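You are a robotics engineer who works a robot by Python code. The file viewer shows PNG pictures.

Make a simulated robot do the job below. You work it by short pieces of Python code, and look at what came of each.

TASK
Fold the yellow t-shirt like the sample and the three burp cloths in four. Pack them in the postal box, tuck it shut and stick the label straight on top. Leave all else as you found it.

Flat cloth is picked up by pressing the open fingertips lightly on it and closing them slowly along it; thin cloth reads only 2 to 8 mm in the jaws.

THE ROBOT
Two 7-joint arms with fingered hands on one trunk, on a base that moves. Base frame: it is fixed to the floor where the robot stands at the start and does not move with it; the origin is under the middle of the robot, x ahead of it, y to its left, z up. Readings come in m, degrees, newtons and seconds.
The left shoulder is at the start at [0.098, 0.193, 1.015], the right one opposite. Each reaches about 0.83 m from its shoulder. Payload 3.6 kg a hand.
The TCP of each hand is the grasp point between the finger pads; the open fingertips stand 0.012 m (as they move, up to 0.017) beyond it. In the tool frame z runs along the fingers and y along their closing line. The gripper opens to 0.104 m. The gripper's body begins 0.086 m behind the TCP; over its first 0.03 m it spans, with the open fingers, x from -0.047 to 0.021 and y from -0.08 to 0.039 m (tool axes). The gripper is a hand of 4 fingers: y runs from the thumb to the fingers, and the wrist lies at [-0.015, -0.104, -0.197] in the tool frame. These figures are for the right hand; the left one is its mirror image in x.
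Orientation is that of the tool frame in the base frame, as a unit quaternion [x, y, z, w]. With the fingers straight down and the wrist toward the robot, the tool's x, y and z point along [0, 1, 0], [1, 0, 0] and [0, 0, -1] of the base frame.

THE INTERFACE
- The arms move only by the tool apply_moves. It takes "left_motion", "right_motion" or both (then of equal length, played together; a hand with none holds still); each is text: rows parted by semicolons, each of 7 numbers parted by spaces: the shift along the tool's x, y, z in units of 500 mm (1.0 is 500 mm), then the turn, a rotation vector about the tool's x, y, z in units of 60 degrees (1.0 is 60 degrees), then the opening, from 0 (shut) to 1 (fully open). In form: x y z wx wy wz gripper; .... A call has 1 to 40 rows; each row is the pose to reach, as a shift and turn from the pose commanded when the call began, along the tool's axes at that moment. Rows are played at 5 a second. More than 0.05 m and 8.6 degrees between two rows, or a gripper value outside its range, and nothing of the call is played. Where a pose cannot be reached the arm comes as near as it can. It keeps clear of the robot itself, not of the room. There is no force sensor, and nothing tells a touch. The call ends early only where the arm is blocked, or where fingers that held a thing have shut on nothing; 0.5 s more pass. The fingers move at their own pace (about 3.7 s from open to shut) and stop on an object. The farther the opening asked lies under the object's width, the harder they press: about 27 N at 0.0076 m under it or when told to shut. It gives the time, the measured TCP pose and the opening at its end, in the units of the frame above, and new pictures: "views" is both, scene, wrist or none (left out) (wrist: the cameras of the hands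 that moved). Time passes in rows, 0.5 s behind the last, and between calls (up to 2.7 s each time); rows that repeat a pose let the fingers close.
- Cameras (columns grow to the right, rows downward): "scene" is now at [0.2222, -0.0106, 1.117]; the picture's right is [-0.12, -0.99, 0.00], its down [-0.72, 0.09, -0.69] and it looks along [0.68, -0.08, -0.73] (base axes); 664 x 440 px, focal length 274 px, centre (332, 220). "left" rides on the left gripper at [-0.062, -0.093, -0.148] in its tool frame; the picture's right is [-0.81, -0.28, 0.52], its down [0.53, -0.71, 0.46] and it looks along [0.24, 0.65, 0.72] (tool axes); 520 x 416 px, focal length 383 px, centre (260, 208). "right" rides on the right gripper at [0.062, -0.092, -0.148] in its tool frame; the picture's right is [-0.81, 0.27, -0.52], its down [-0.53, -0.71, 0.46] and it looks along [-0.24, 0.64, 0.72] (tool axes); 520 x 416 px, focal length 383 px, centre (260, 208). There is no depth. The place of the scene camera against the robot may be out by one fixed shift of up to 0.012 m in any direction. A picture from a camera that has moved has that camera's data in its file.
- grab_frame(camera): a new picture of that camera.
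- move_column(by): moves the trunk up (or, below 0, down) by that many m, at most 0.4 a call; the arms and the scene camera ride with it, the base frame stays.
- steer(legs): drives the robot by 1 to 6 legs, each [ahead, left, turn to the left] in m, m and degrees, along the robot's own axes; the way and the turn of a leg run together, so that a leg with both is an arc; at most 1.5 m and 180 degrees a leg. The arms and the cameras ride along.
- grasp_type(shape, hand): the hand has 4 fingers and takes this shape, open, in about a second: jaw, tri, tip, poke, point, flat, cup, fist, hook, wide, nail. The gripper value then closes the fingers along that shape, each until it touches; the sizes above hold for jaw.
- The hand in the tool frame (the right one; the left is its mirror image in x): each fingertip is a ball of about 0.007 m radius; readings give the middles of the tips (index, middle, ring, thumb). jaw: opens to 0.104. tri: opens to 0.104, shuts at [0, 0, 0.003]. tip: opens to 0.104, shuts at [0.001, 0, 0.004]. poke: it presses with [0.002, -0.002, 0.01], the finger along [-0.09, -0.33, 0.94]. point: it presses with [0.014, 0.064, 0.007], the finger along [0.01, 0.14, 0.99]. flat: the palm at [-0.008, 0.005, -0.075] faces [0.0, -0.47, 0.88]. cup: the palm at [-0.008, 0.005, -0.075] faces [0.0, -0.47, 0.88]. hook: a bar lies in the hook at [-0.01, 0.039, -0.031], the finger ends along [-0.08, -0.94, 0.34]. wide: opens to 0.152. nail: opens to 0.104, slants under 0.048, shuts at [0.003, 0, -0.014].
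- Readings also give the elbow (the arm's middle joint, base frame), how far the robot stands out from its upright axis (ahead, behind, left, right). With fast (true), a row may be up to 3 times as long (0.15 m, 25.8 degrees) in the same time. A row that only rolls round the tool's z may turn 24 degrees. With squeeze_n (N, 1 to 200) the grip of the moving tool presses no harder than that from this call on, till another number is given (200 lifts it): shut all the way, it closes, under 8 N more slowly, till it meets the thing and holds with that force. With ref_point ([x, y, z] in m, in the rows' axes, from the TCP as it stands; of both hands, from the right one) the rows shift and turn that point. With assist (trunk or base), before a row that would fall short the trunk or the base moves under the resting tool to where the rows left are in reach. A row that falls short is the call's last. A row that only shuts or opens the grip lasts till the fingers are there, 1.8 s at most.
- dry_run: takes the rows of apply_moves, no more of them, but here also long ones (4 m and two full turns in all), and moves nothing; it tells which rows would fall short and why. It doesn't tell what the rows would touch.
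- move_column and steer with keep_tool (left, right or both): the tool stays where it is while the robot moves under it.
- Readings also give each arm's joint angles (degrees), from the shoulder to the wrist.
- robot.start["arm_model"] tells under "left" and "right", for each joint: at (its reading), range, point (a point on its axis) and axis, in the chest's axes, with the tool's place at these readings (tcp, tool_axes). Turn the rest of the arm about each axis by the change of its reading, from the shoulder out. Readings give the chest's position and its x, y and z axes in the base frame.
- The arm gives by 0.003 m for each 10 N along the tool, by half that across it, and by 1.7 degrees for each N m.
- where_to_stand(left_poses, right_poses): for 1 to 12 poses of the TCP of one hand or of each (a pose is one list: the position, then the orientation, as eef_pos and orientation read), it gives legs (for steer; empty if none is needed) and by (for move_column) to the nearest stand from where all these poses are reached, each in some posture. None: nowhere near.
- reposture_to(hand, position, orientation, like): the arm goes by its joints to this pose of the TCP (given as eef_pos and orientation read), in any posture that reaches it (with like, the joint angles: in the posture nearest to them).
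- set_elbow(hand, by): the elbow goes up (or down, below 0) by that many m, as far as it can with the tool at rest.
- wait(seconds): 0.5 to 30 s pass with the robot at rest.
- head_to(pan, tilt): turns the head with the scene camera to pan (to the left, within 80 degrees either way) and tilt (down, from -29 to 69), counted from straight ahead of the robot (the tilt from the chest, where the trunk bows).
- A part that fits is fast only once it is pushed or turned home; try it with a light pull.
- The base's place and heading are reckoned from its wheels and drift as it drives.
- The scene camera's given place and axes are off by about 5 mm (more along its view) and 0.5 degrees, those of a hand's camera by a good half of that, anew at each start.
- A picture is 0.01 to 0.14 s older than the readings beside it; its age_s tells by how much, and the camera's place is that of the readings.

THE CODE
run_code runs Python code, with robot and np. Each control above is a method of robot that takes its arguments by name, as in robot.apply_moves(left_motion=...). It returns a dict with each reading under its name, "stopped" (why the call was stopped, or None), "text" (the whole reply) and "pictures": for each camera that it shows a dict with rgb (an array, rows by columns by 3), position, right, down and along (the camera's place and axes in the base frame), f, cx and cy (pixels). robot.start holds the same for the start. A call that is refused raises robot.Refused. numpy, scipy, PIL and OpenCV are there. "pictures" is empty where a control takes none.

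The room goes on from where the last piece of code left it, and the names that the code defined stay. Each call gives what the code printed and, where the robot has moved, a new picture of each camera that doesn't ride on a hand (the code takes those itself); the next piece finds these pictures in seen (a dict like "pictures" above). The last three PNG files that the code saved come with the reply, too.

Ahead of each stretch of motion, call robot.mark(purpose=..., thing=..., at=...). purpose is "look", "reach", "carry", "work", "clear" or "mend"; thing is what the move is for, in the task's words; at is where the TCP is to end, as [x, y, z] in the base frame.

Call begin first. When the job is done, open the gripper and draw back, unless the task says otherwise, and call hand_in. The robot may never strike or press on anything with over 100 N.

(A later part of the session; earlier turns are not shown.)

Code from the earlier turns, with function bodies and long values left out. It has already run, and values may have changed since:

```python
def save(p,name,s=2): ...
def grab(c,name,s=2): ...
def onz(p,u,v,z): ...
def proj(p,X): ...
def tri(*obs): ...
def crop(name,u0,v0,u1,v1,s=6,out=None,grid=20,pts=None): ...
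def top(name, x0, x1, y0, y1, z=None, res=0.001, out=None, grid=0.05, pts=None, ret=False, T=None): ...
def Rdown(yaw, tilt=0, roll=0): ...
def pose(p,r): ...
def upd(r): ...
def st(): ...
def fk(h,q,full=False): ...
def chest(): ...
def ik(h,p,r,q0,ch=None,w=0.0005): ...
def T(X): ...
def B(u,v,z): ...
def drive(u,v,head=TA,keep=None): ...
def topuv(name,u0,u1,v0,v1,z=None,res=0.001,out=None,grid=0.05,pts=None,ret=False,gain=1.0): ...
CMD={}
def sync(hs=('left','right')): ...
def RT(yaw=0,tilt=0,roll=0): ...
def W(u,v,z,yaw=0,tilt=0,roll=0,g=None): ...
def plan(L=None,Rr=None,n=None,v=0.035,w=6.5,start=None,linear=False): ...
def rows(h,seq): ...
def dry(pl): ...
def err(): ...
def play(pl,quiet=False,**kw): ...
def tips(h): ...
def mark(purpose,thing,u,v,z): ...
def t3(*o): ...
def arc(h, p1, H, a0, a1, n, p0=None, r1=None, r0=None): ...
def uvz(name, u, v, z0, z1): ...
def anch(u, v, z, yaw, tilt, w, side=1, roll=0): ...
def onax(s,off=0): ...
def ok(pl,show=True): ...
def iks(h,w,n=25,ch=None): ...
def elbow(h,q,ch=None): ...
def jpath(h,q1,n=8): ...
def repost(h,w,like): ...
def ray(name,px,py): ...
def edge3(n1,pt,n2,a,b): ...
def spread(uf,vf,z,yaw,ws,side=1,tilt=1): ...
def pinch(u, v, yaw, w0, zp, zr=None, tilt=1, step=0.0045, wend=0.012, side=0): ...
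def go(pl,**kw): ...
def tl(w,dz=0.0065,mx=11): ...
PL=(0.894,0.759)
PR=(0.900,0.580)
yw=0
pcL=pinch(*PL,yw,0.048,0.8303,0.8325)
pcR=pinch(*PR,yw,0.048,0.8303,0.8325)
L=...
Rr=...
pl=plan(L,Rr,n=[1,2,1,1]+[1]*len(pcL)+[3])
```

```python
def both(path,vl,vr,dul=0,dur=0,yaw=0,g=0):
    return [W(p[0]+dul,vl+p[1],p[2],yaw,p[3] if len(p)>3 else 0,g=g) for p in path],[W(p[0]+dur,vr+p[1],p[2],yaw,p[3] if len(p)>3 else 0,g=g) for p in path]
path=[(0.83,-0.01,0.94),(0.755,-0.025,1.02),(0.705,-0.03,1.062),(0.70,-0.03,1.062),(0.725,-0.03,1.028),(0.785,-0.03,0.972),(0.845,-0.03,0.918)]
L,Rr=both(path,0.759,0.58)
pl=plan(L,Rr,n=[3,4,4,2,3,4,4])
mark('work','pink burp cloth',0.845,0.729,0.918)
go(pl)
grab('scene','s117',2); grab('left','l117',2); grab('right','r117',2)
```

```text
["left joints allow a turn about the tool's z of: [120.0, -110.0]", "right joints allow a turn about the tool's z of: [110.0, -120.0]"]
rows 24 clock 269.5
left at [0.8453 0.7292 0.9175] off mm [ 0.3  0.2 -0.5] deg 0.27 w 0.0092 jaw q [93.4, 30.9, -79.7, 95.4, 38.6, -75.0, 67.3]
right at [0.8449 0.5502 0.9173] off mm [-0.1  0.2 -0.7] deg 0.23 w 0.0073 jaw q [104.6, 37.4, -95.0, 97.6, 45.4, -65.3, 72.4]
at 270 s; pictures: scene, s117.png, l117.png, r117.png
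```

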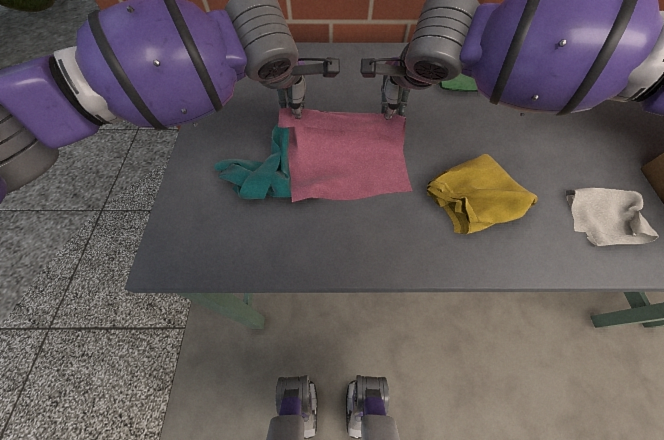

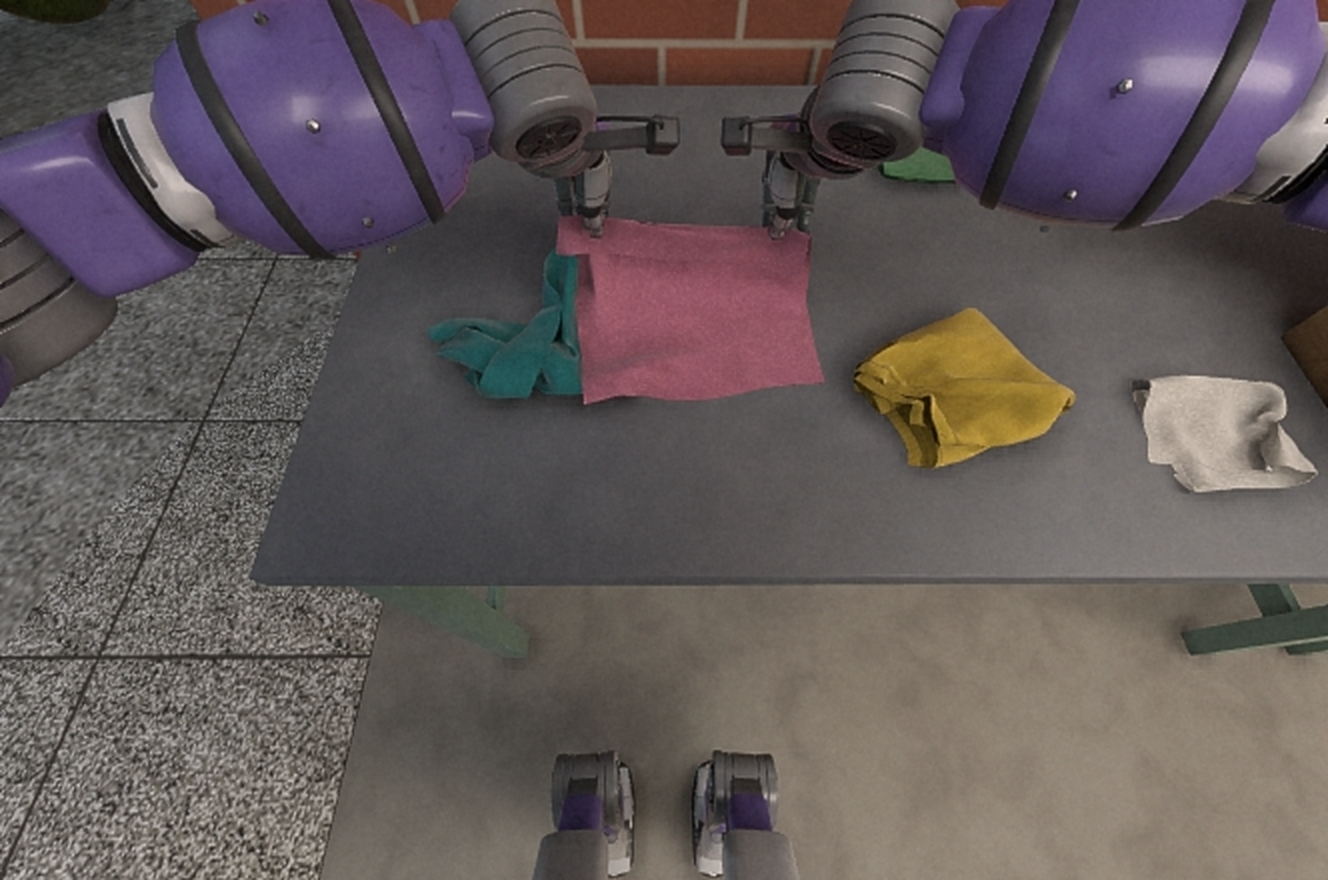

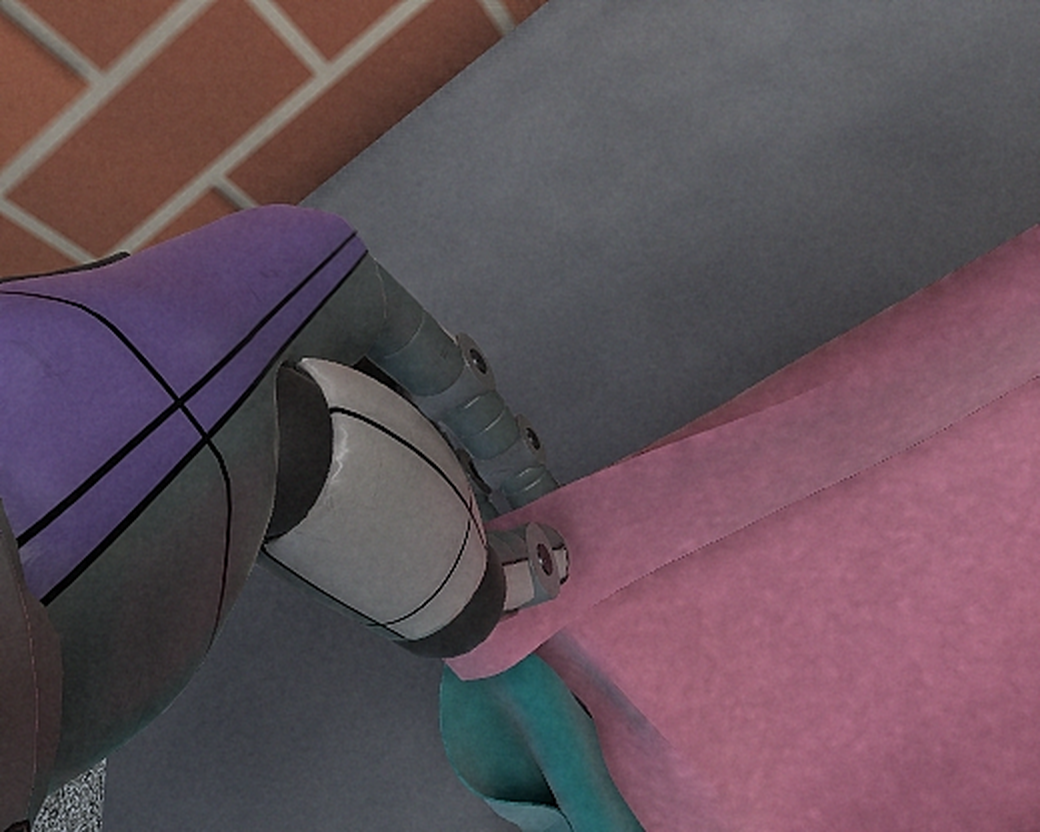

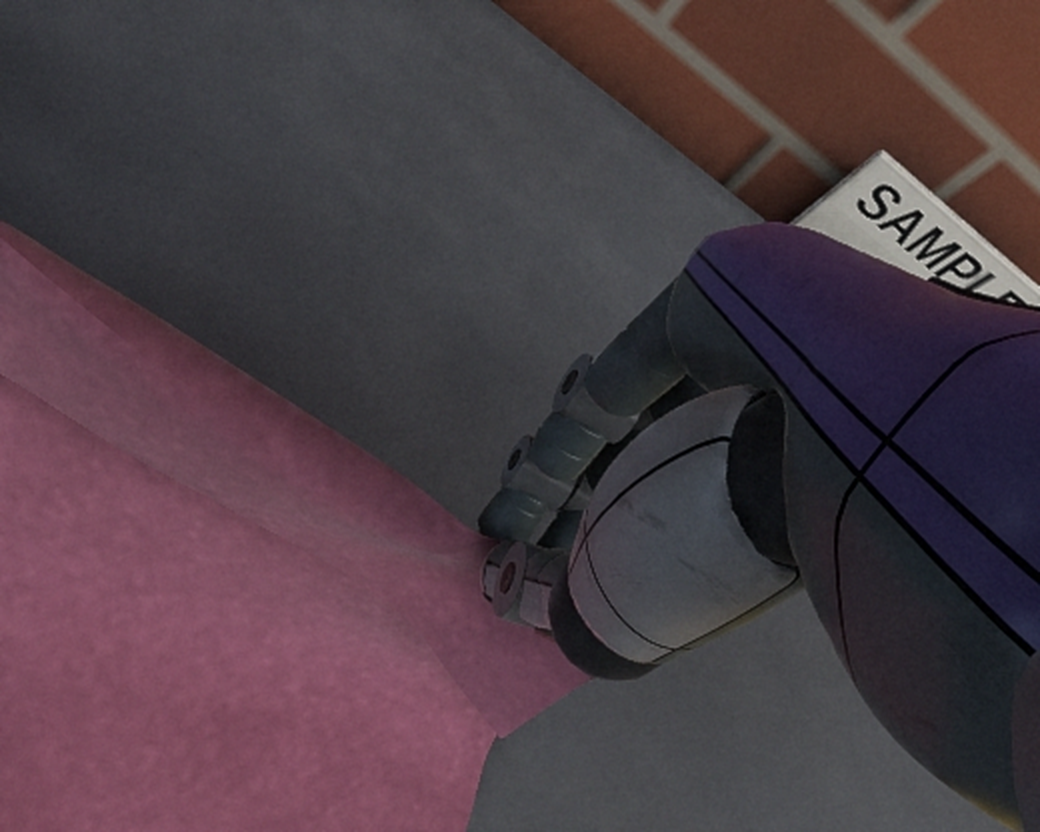

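```python
crop('s117',205,95,345,215,8,out='c1.png',grid=10)
crop('l117',180,230,400,416,5,out='c2.png',grid=20)
topuv('s117',0.62,0.95,0.45,0.95,z=0.825,res=0.0005,out='c3.png',grid=0.05)
print(tips('left'))
```

```text
[[0.8562 0.7233 0.9142]
 [0.8538 0.7394 0.9137]
 [0.8519 0.756  0.9173]
 [0.8419 0.7286 0.9176]]
at 270 s; pictures: c1.png, c2.png, c3.png
```

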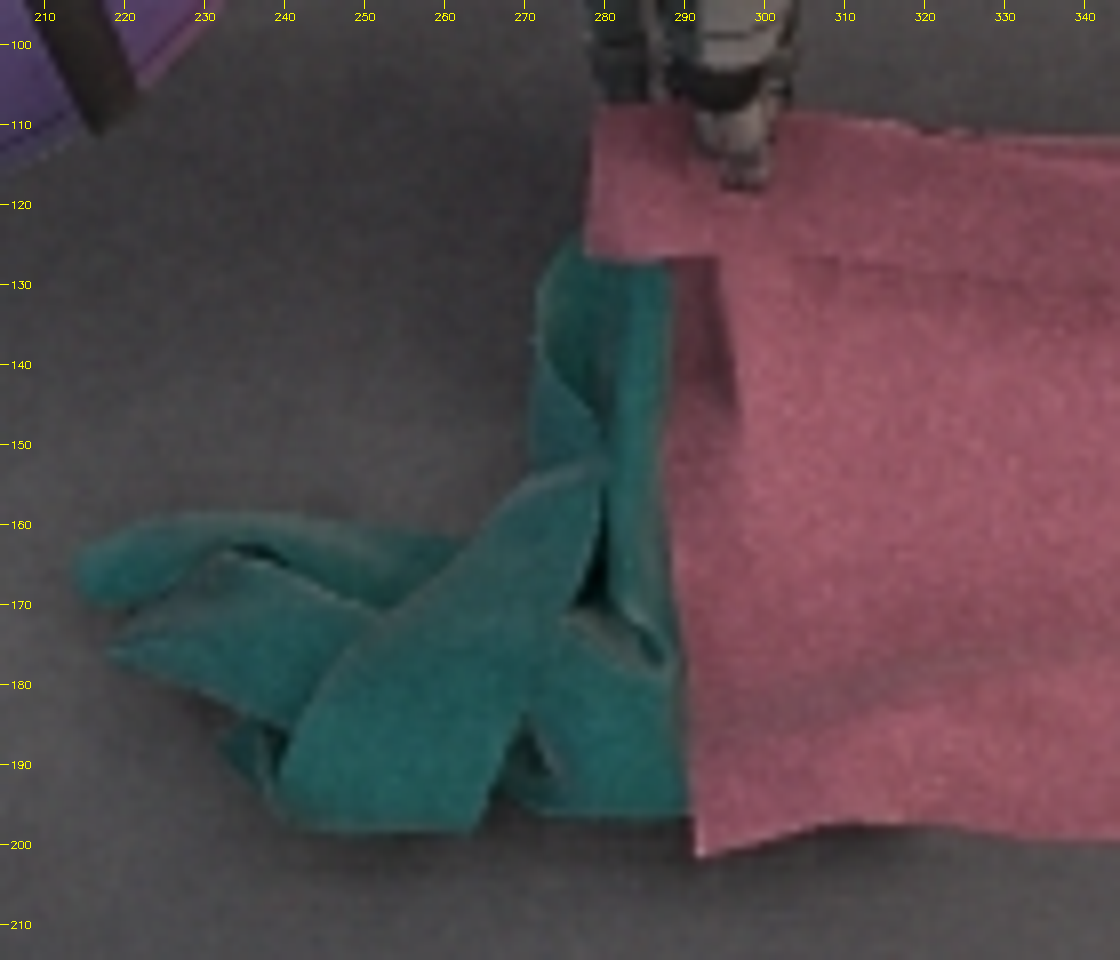

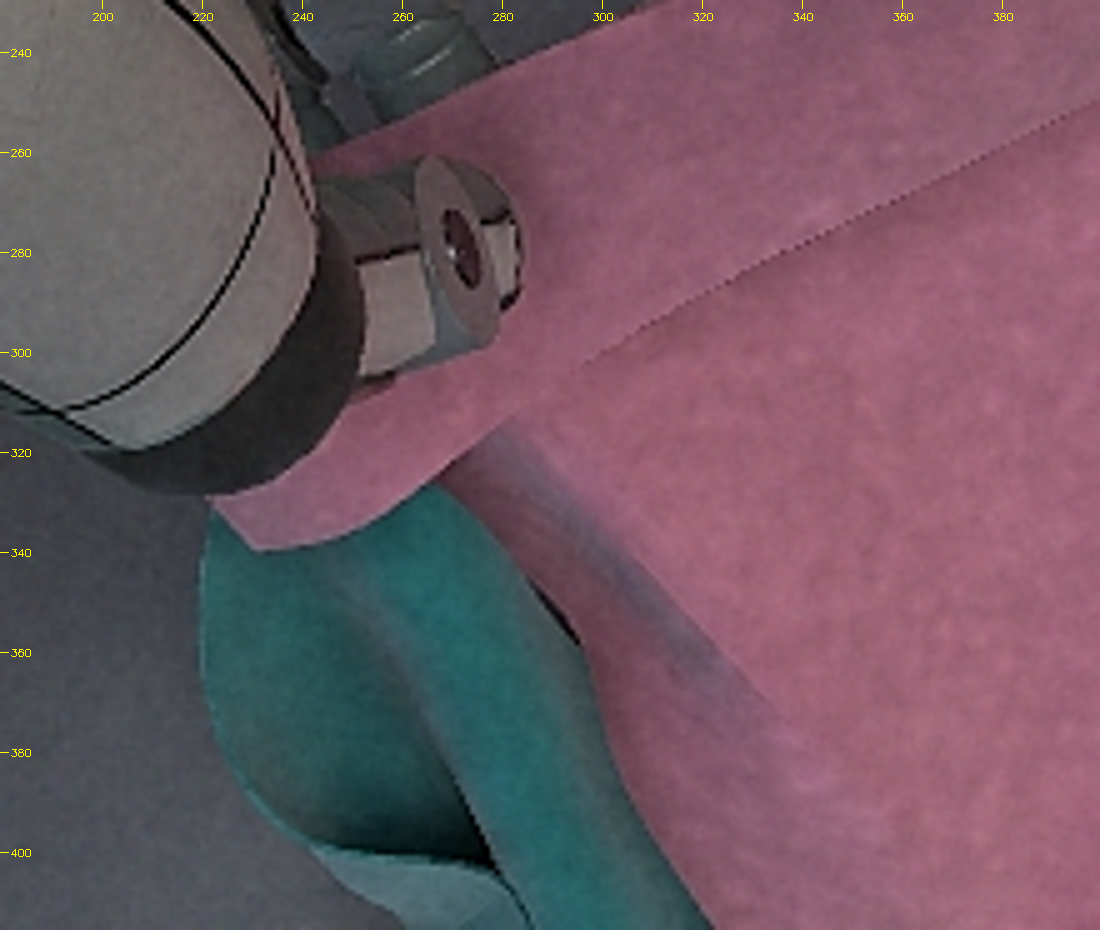

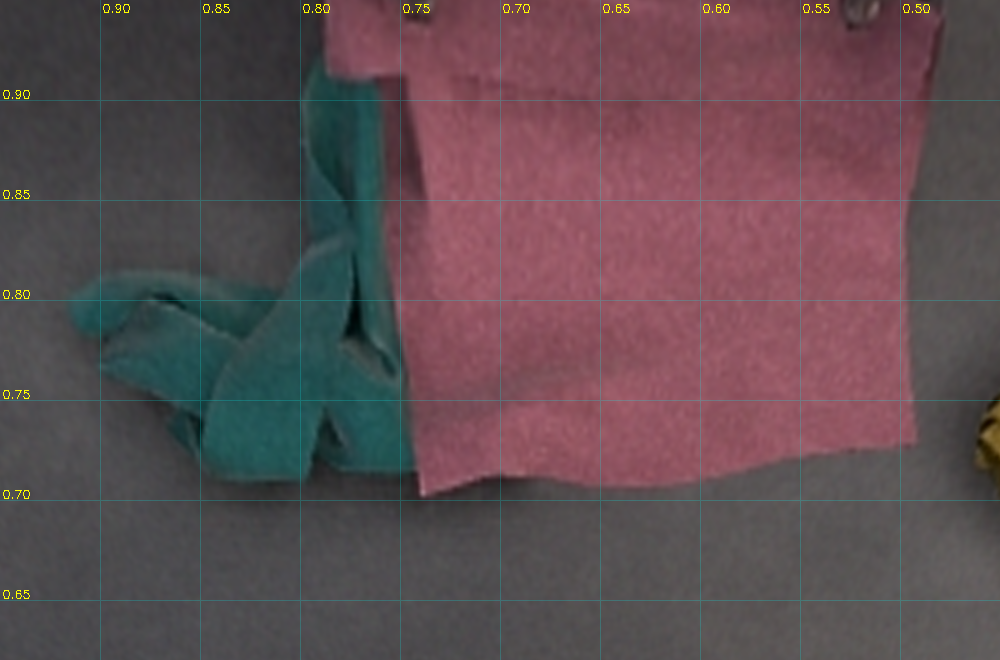

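```python
yw=5
L=[W(0.845,0.725,0.90,2,g=0),W(0.818,0.718,0.887,4,g=0),W(0.782,0.712,0.866,yw,g=0),W(0.755,0.709,0.838,yw,1,g=0)]
Rr=[W(0.853,0.546,0.903,2,g=0),W(0.832,0.539,0.889,4,g=0),W(0.798,0.534,0.866,yw,g=0),W(0.771,0.531,0.837,yw,1,g=0)]
pl=plan(L,Rr,n=[2,2,3,3])
mark('work','pink burp cloth',0.755,0.709,0.838)
go(pl)
grab('scene','s118',0); grab('left','l118',2); grab('right','r118',2)
topuv('s118',0.62,0.92,0.45,0.95,z=0.826,res=0.0005,out='c3.png',grid=0.05)
```

```text
["left joints allow a turn about the tool's z of: [70.0, -110.0]", "right joints allow a turn about the tool's z of: [130.0, -40.0]"]
rows 10 clock 272.9
left at [0.756  0.7089 0.8374] off mm [ 1.  -0.1 -0.6] deg 0.12 w 0.0092 jaw q [82.1, 31.1, -86.0, 108.2, 22.1, -82.4, 86.1]
right at [0.7709 0.5316 0.8364] off mm [-0.1  0.6 -0.6] deg 0.22 w 0.0073 jaw q [94.7, 45.5, -100.3, 109.7, 28.7, -60.4, 80.3]
at 273 s; pictures: scene, l118.png, r118.png, c3.png
```

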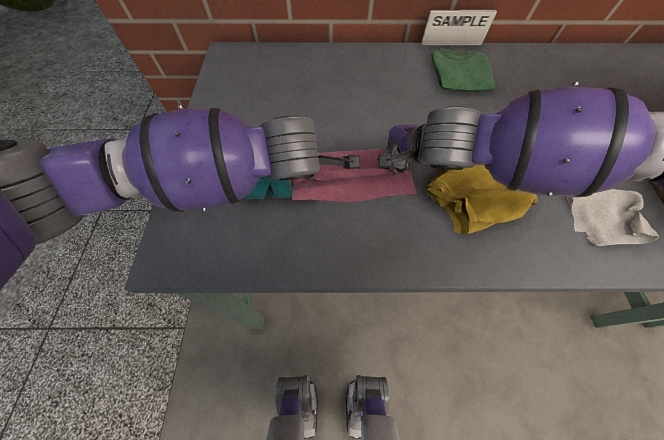

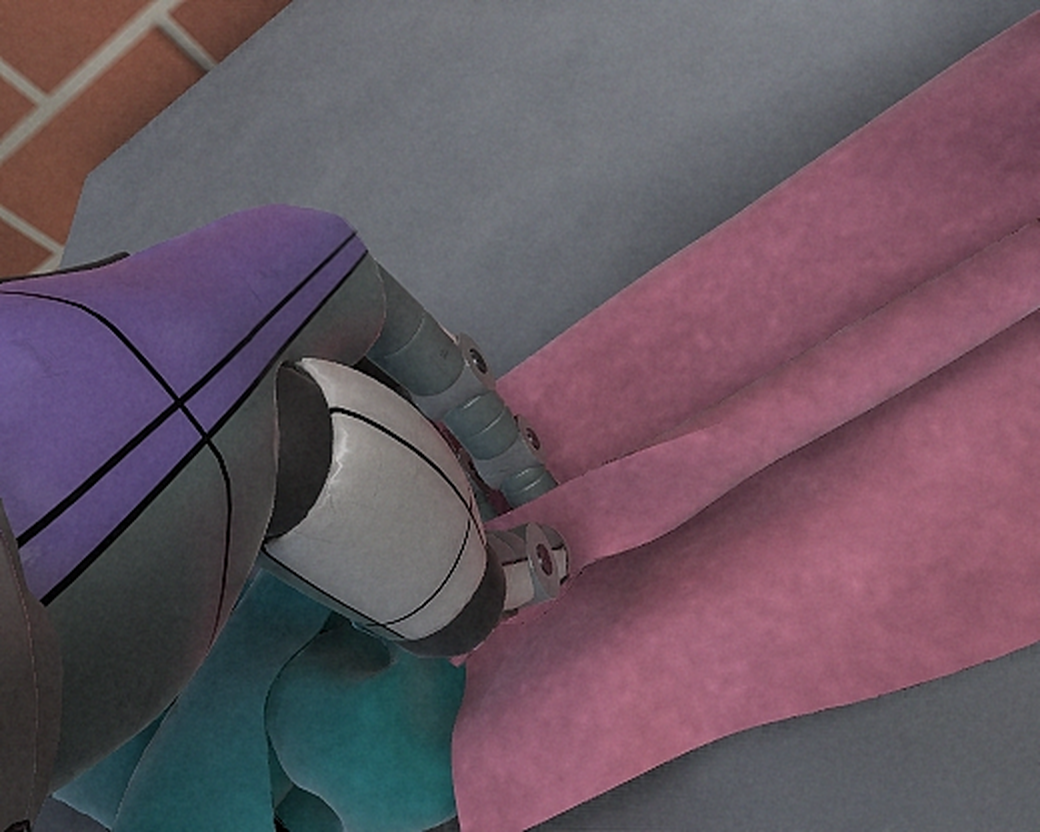

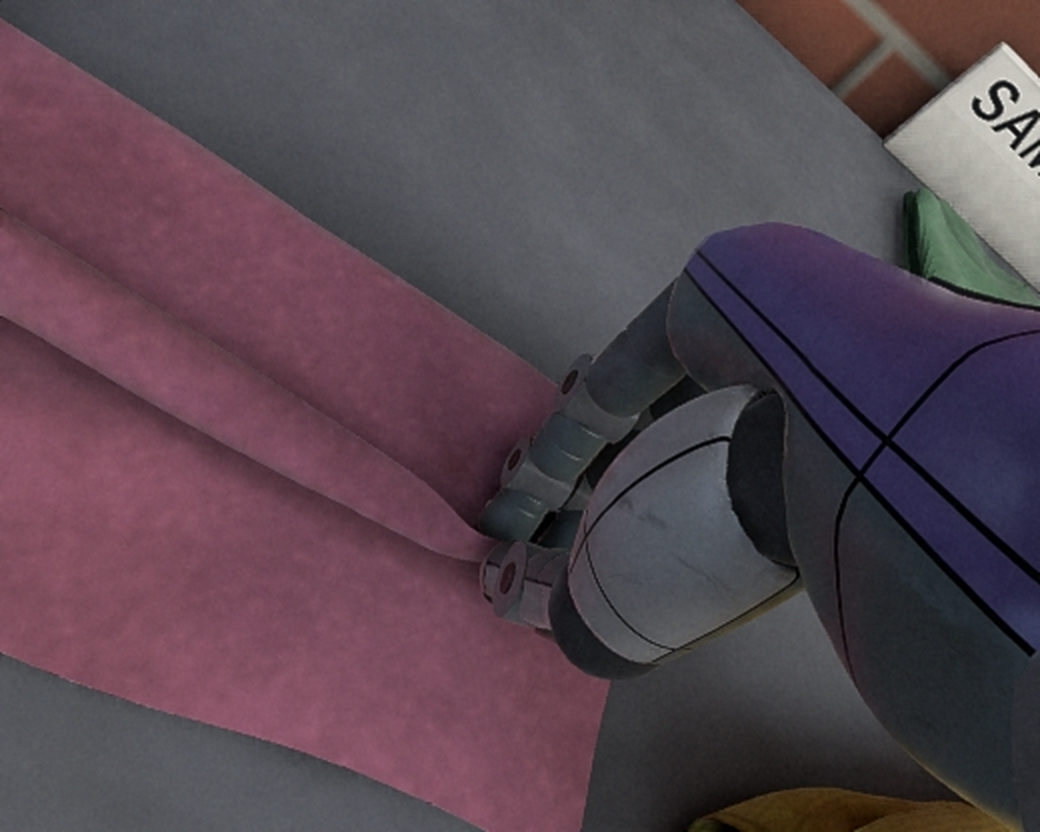

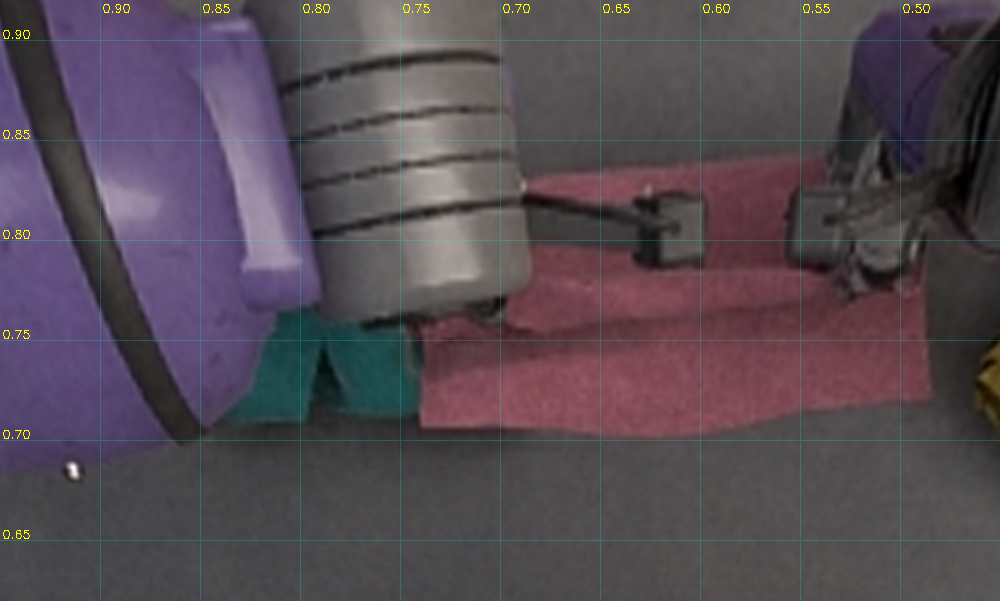

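```python
L=[W(0.762,0.709,0.866,yw,-10,g=0),W(0.752,0.709,0.872,yw,-26,g=0),W(0.750,0.709,0.852,yw,-26,g=0),W(0.757,0.709,0.839,yw,-12,g=0)]
Rr=[W(0.776,0.531,0.868,yw,-10,g=0),W(0.764,0.53,0.874,yw,-26,g=0),W(0.760,0.53,0.852,yw,-26,g=0),W(0.768,0.53,0.838,yw,-12,g=0)]
pl=plan(L,Rr,n=[2,3,2,3])
mark('mend','pink burp cloth',0.757,0.709,0.839)
go(pl)
grab('scene','s119',0); grab('left','l119',2); grab('right','r119',2)
topuv('s119',0.62,0.92,0.45,0.95,z=0.826,res=0.0005,out='c3.png',grid=0.05)
print(tips('left'));print(tips('right'))
```

```text
["left joints allow a turn about the tool's z of: [140.0, -110.0]", "right joints allow a turn about the tool's z of: [130.0, -120.0]"]
rows 10 clock 275.4
left at [0.7582 0.7091 0.8385] off mm [ 1.2  0.1 -0.5] deg 0.26 w 0.0061 jaw q [85.3, 29.2, -82.5, 99.9, 39.7, -81.3, 77.3]
right at [0.7682 0.5309 0.8379] off mm [ 0.2  0.9 -0.1] deg 0.17 w 0.0073 jaw q [99.3, 41.9, -100.2, 101.7, 50.4, -61.2, 67.6]
[[0.7683 0.704  0.8329]
 [0.765  0.7197 0.8341]
 [0.7615 0.7364 0.8373]
 [0.7548 0.7079 0.8384]]
[[0.7755 0.5376 0.8334]
 [0.776  0.5206 0.8343]
 [0.7751 0.5045 0.8364]
 [0.7645 0.5307 0.8385]]
at 275 s; pictures: scene, l119.png, r119.png, c3.png
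```

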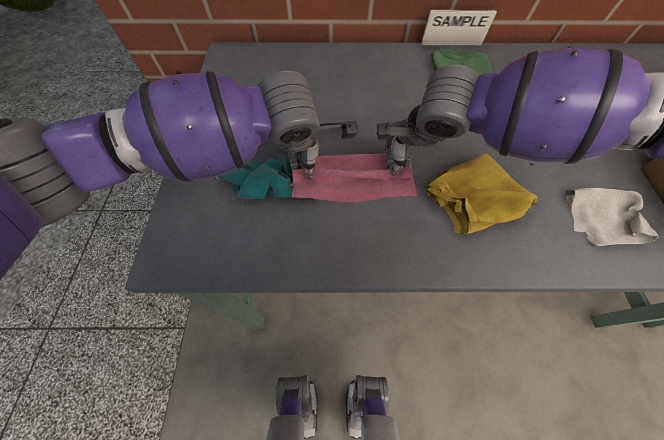

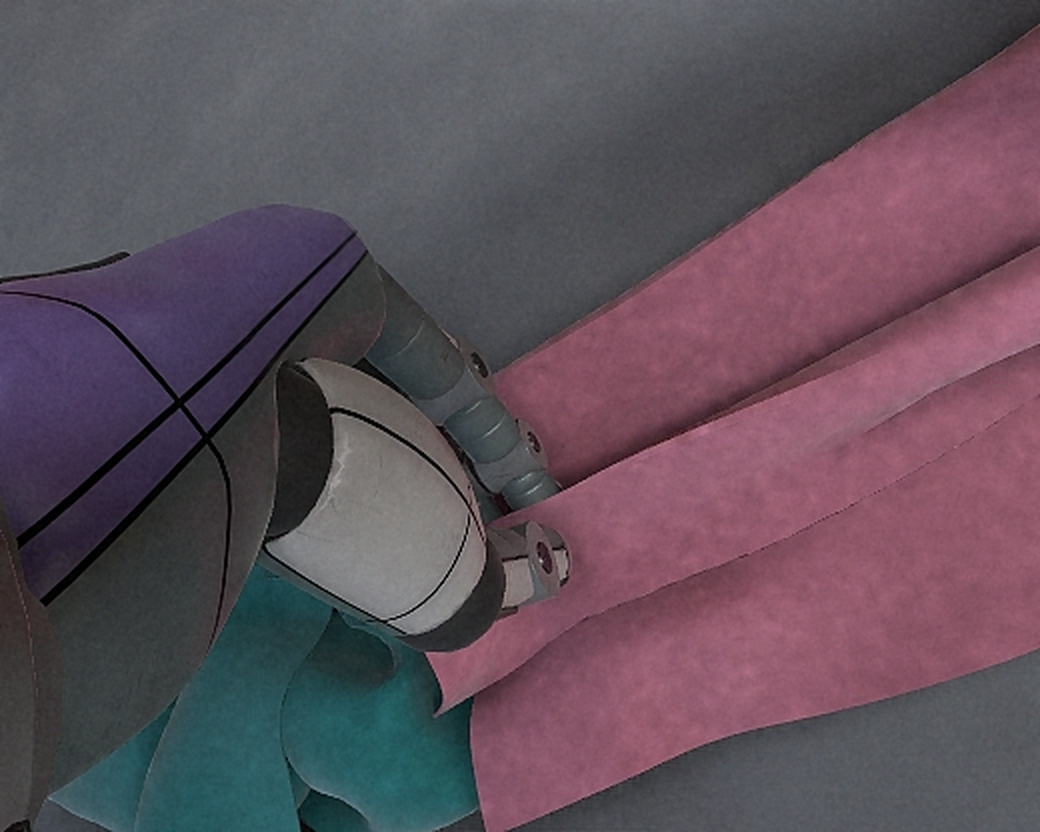

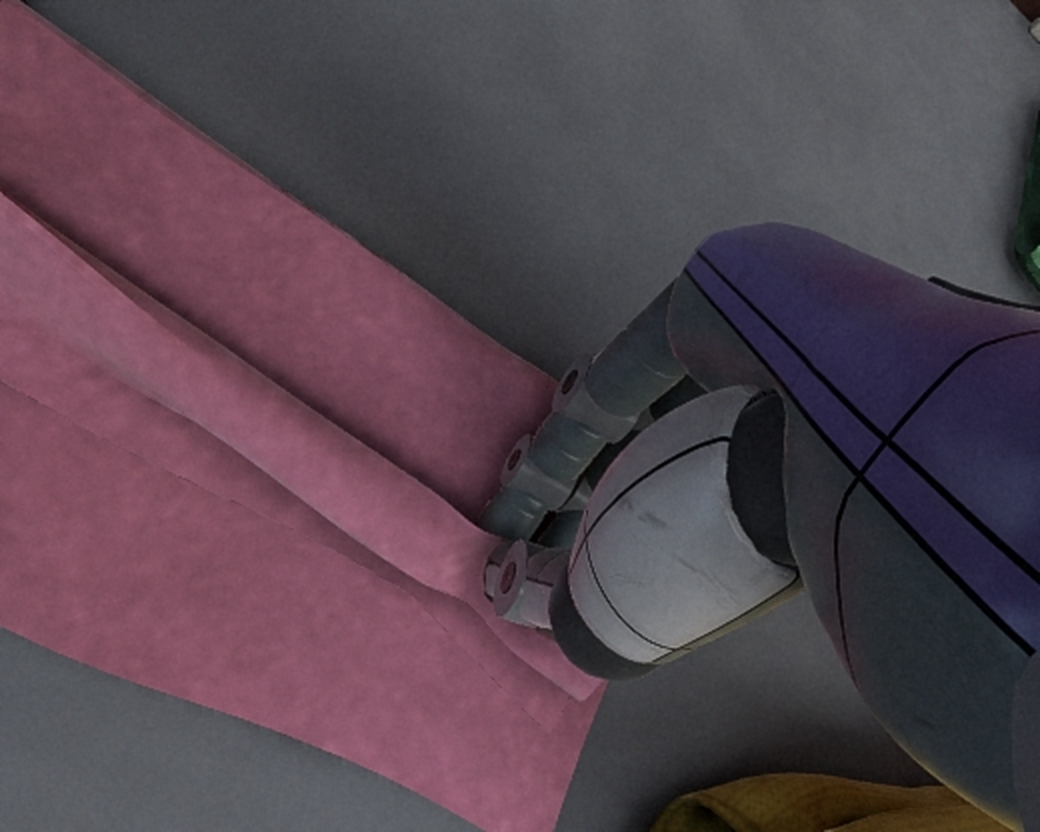

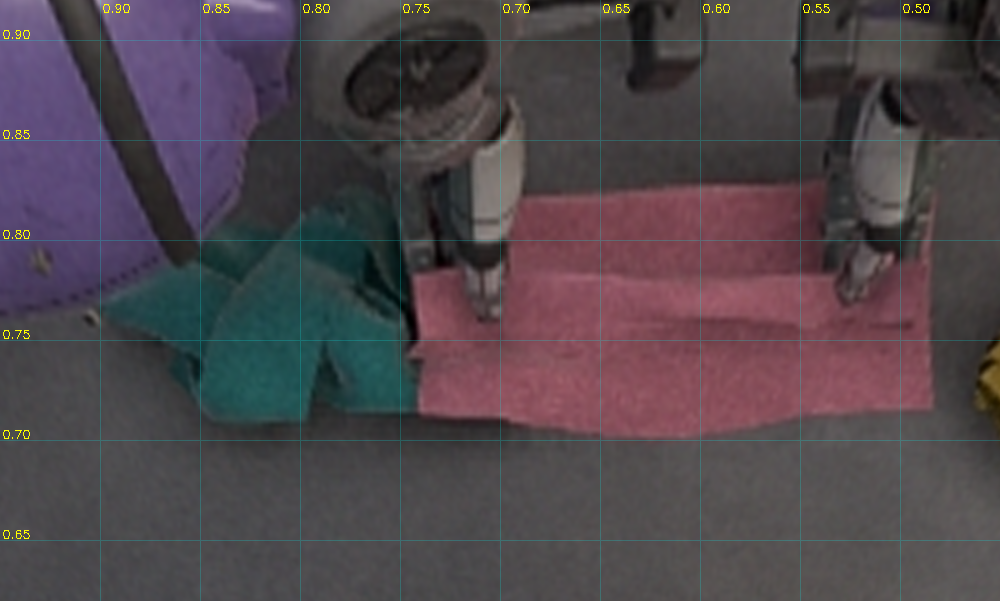

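```python
ws=[0.012,0.02,0.028,0.036,0.044,0.052,0.056]
tls=[-6,-1,1,1,1,1,1]
L=[anch(0.769+0.0007*i,0.710,0.8345,yw,t,w,1) for i,(w,t) in enumerate(zip(ws,tls))]
Rr=[anch(0.778+0.001*i,0.5315,0.8338,yw,t,w,1) for i,(w,t) in enumerate(zip(ws,tls))]
L+=[W(0.738,0.707,0.853,yw,1,g=0.056),W(0.74,0.74,0.95,0,1,g=0.05)]
Rr+=[W(0.749,0.528,0.852,yw,1,g=0.056),W(0.76,0.52,0.94,25,1,g=0.05)]
pl=plan(L,Rr,n=[1]*7+[1,4])
mark('clear','pink burp cloth',0.74,0.74,0.95)
go(pl)
grab('scene','s120',0); grab('left','l120',2); grab('right','r120',2)
topuv('s120',0.62,0.92,0.45,0.95,z=0.826,res=0.0005,out='c3.png',grid=0.05)
```

```text
["left joints allow a turn about the tool's z of: [230.0, -100.0]", "right joints allow a turn about the tool's z of: [130.0, -200.0]"]
rows 12 clock 278.3
left at [0.7402 0.7396 0.9493] off mm [ 0.2 -0.4 -0.7] deg 0.38 w 0.0498 jaw q [91.7, 40.9, -78.9, 123.7, 36.4, -88.6, 78.9]
right at [0.7595 0.5209 0.9396] off mm [-0.5  0.9 -0.4] deg 0.41 w 0.049 jaw q [110.8, 56.2, -101.5, 118.1, 52.3, -50.3, 51.2]
at 278 s; pictures: scene, l120.png, r120.png, c3.png
```

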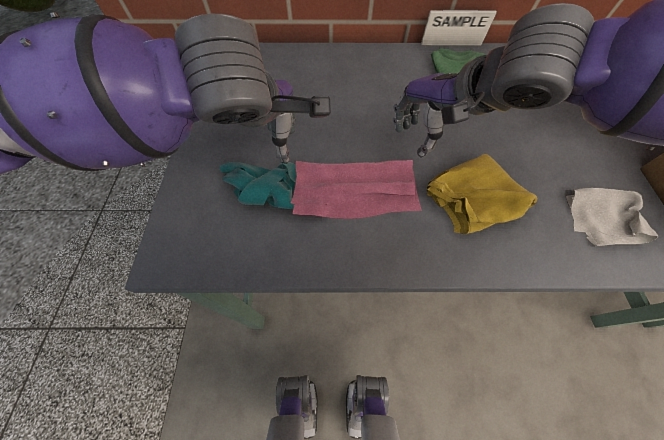

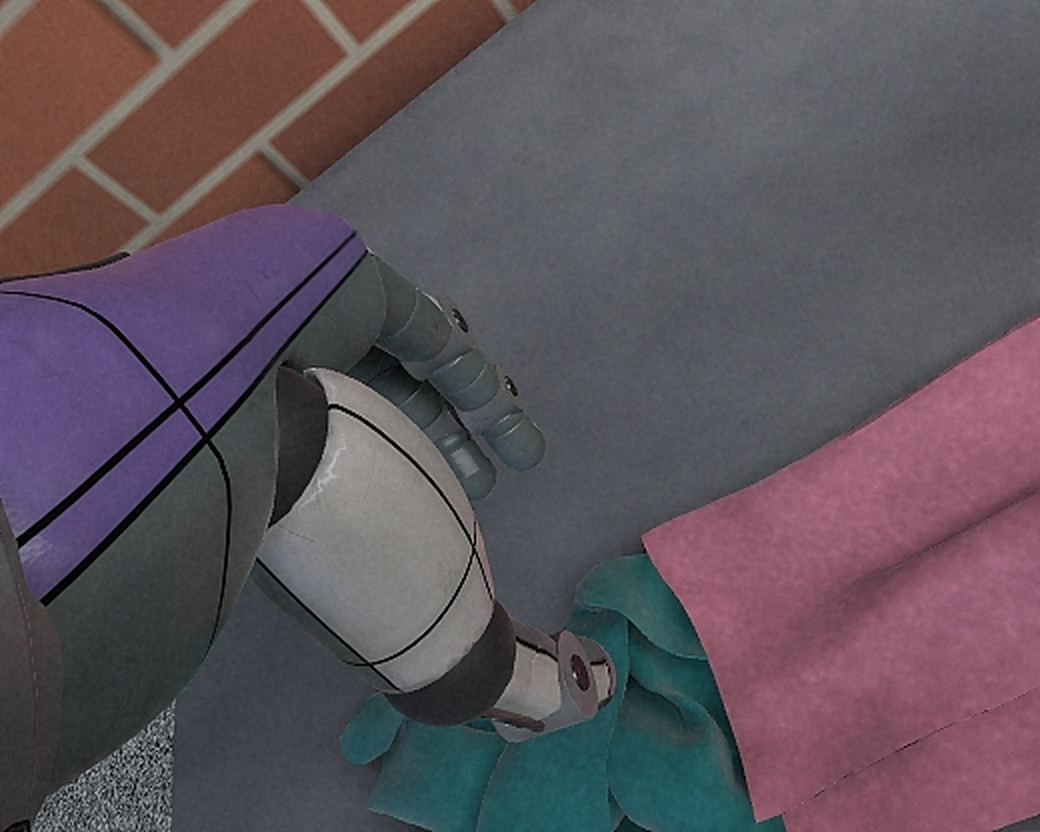

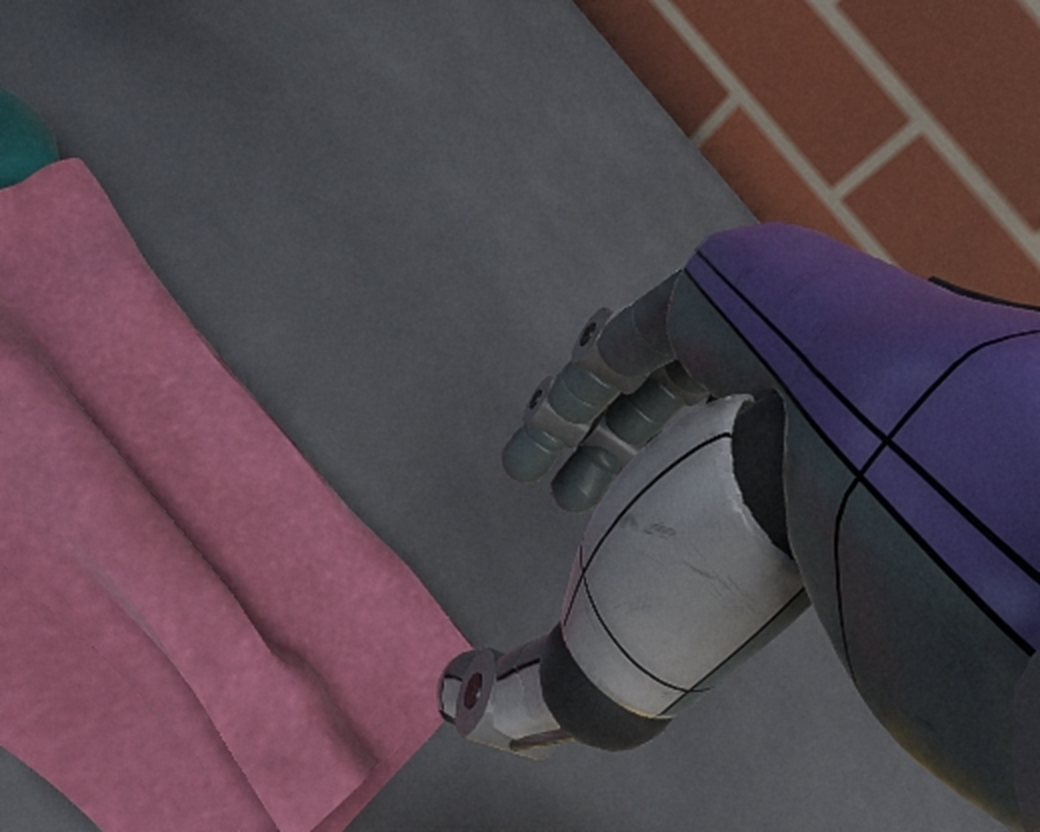

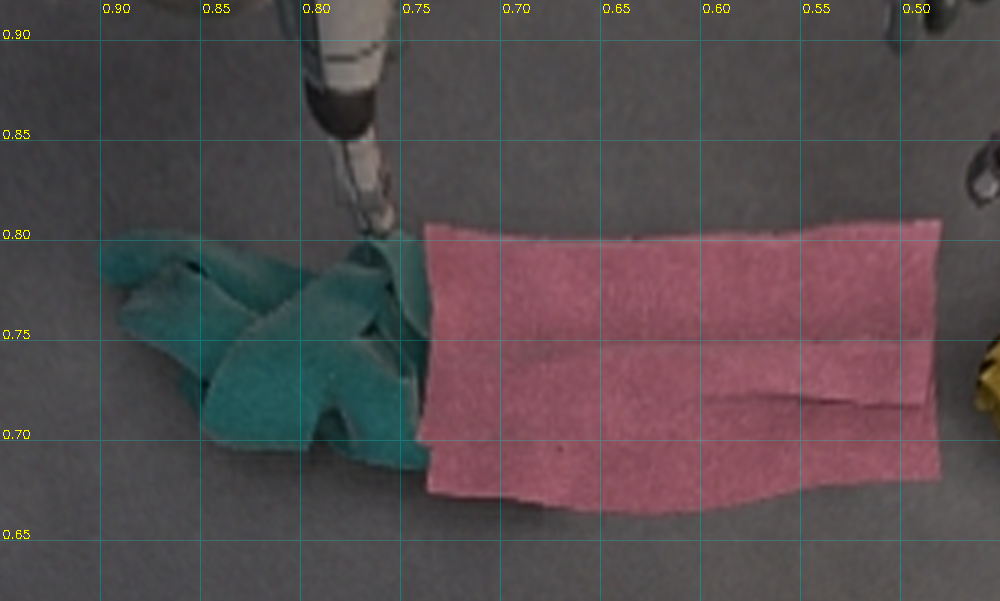

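```python
crop('s120',215,150,305,220,12,out='c1.png',grid=10)
crop('l120',160,260,400,416,5,out='c2.png',grid=20)
crop('s120',285,150,430,228,8,out='c3.png',grid=10)
```

```text
at 278 s; pictures: c1.png, c2.png, c3.png
```

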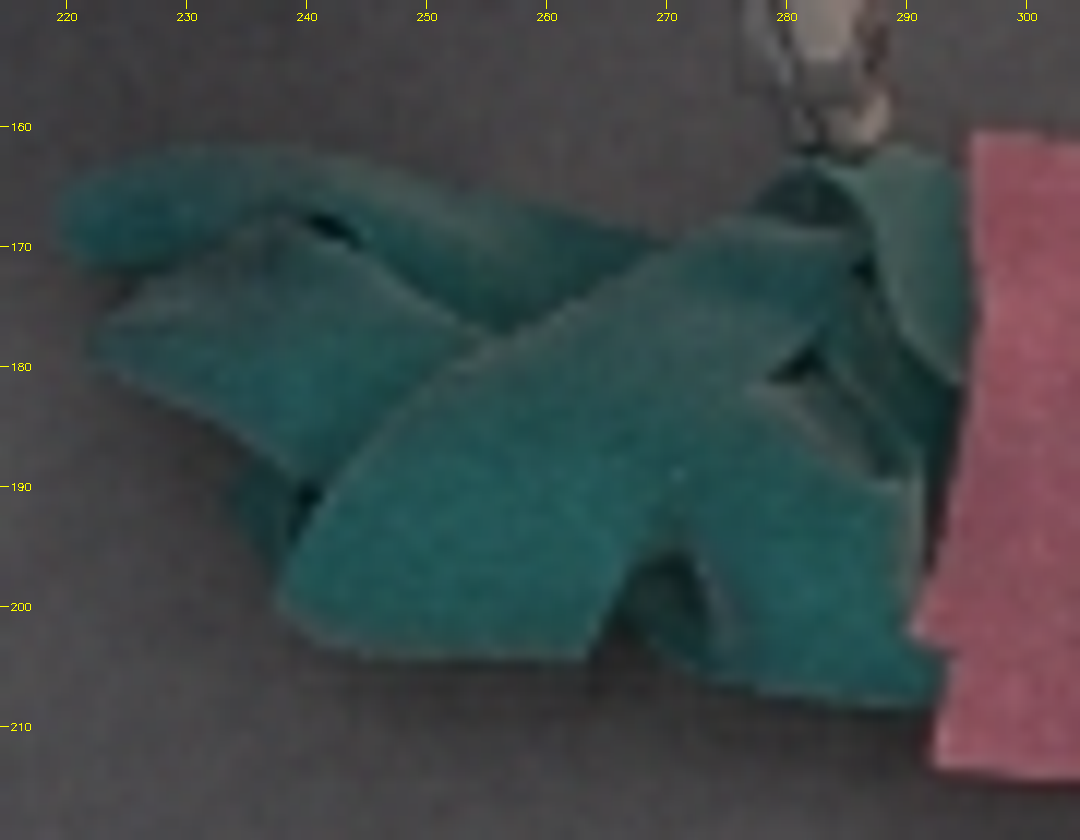

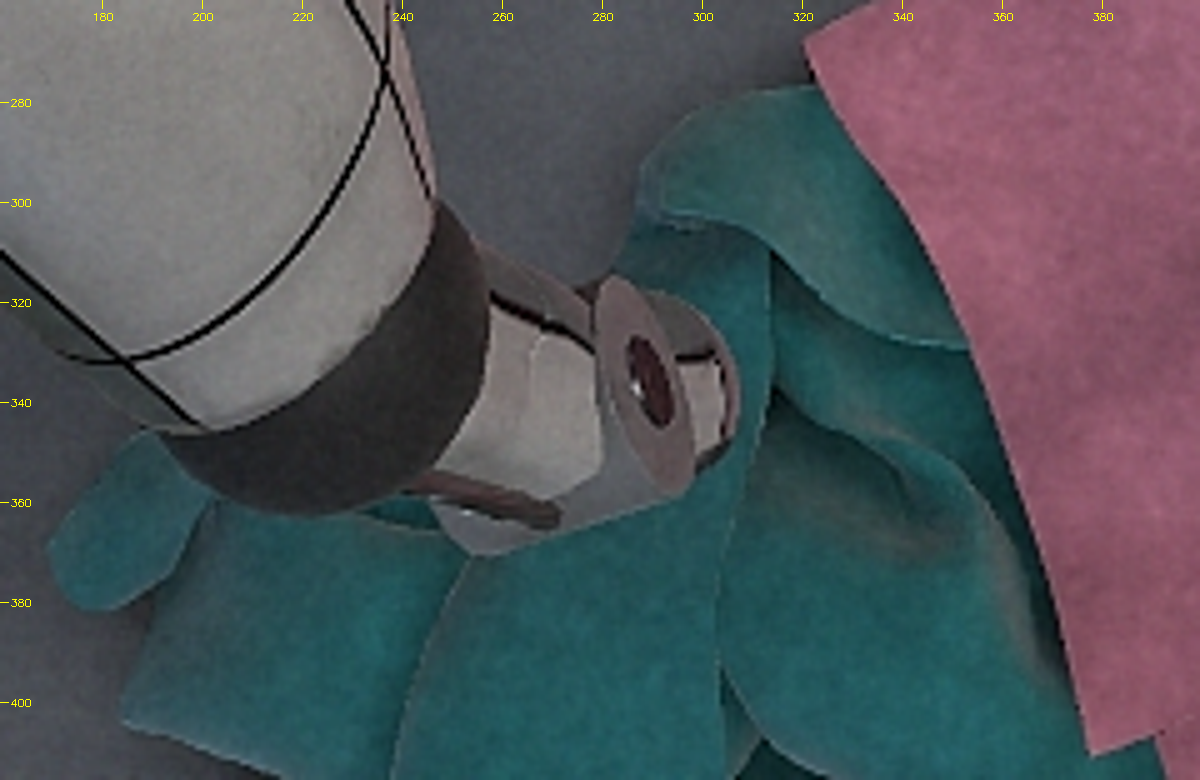

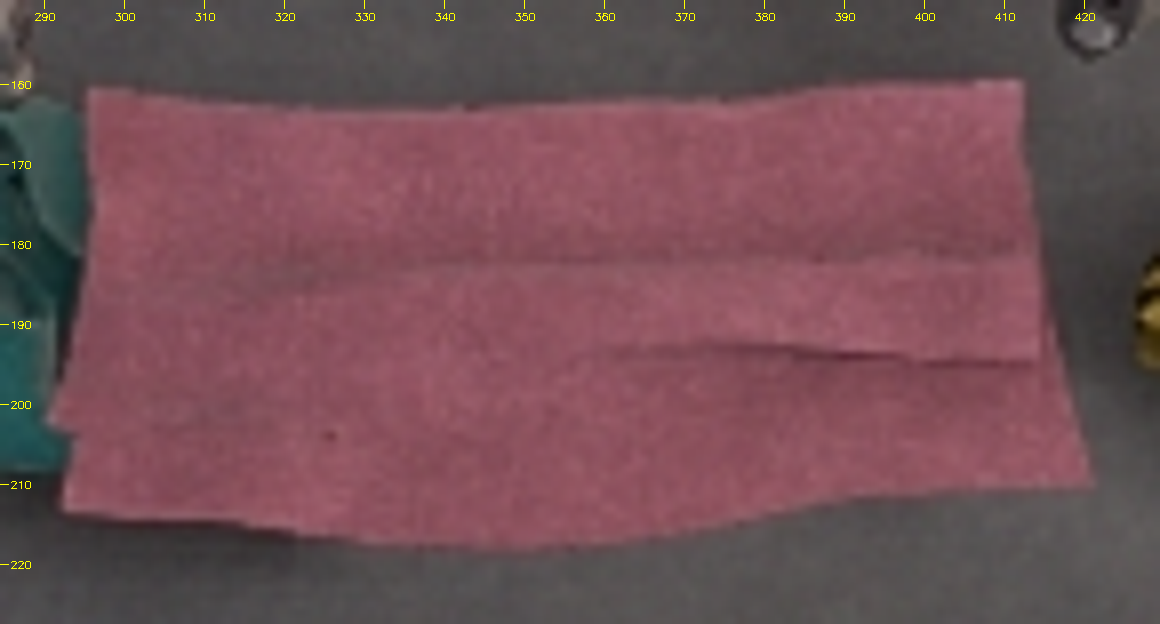

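```python
topuv('r120',0.64,0.84,0.45,0.77,z=0.828,res=0.0003,out='c1.png',grid=0.02,gain=1.4)
topuv('l120',0.64,0.84,0.58,0.92,z=0.83,res=0.0003,out='c2.png',grid=0.02,gain=1.3)
print('tube far end',t3(('s120',414,181),('r120',188,381)))
print('tube near end',t3(('s120',414,194),('r120',146,422)))
print('teal corner',t3(('s120',222,178),('l120',184,403.5)))
print('pink TL',t3(('s120',295.5,160.5),('l120',320.5,268)), t3(('s120',290.5,202.5),('l120',378,410)))
```

```text
tube far end (array([0.7415, 0.4932, 0.8437]), [0.002, 0.002])
tube near end (array([0.7108, 0.4951, 0.8407]), [0.0001, 0.0001])
teal corner (array([0.7537, 0.8866, 0.8354]), [0.0016, 0.0016])
pink TL (array([0.7873, 0.7339, 0.8519]), [0.0008, 0.0008]) (array([0.6907, 0.7397, 0.8422]), [0.0002, 0.0002])
at 278 s; pictures: c1.png, c2.png
```

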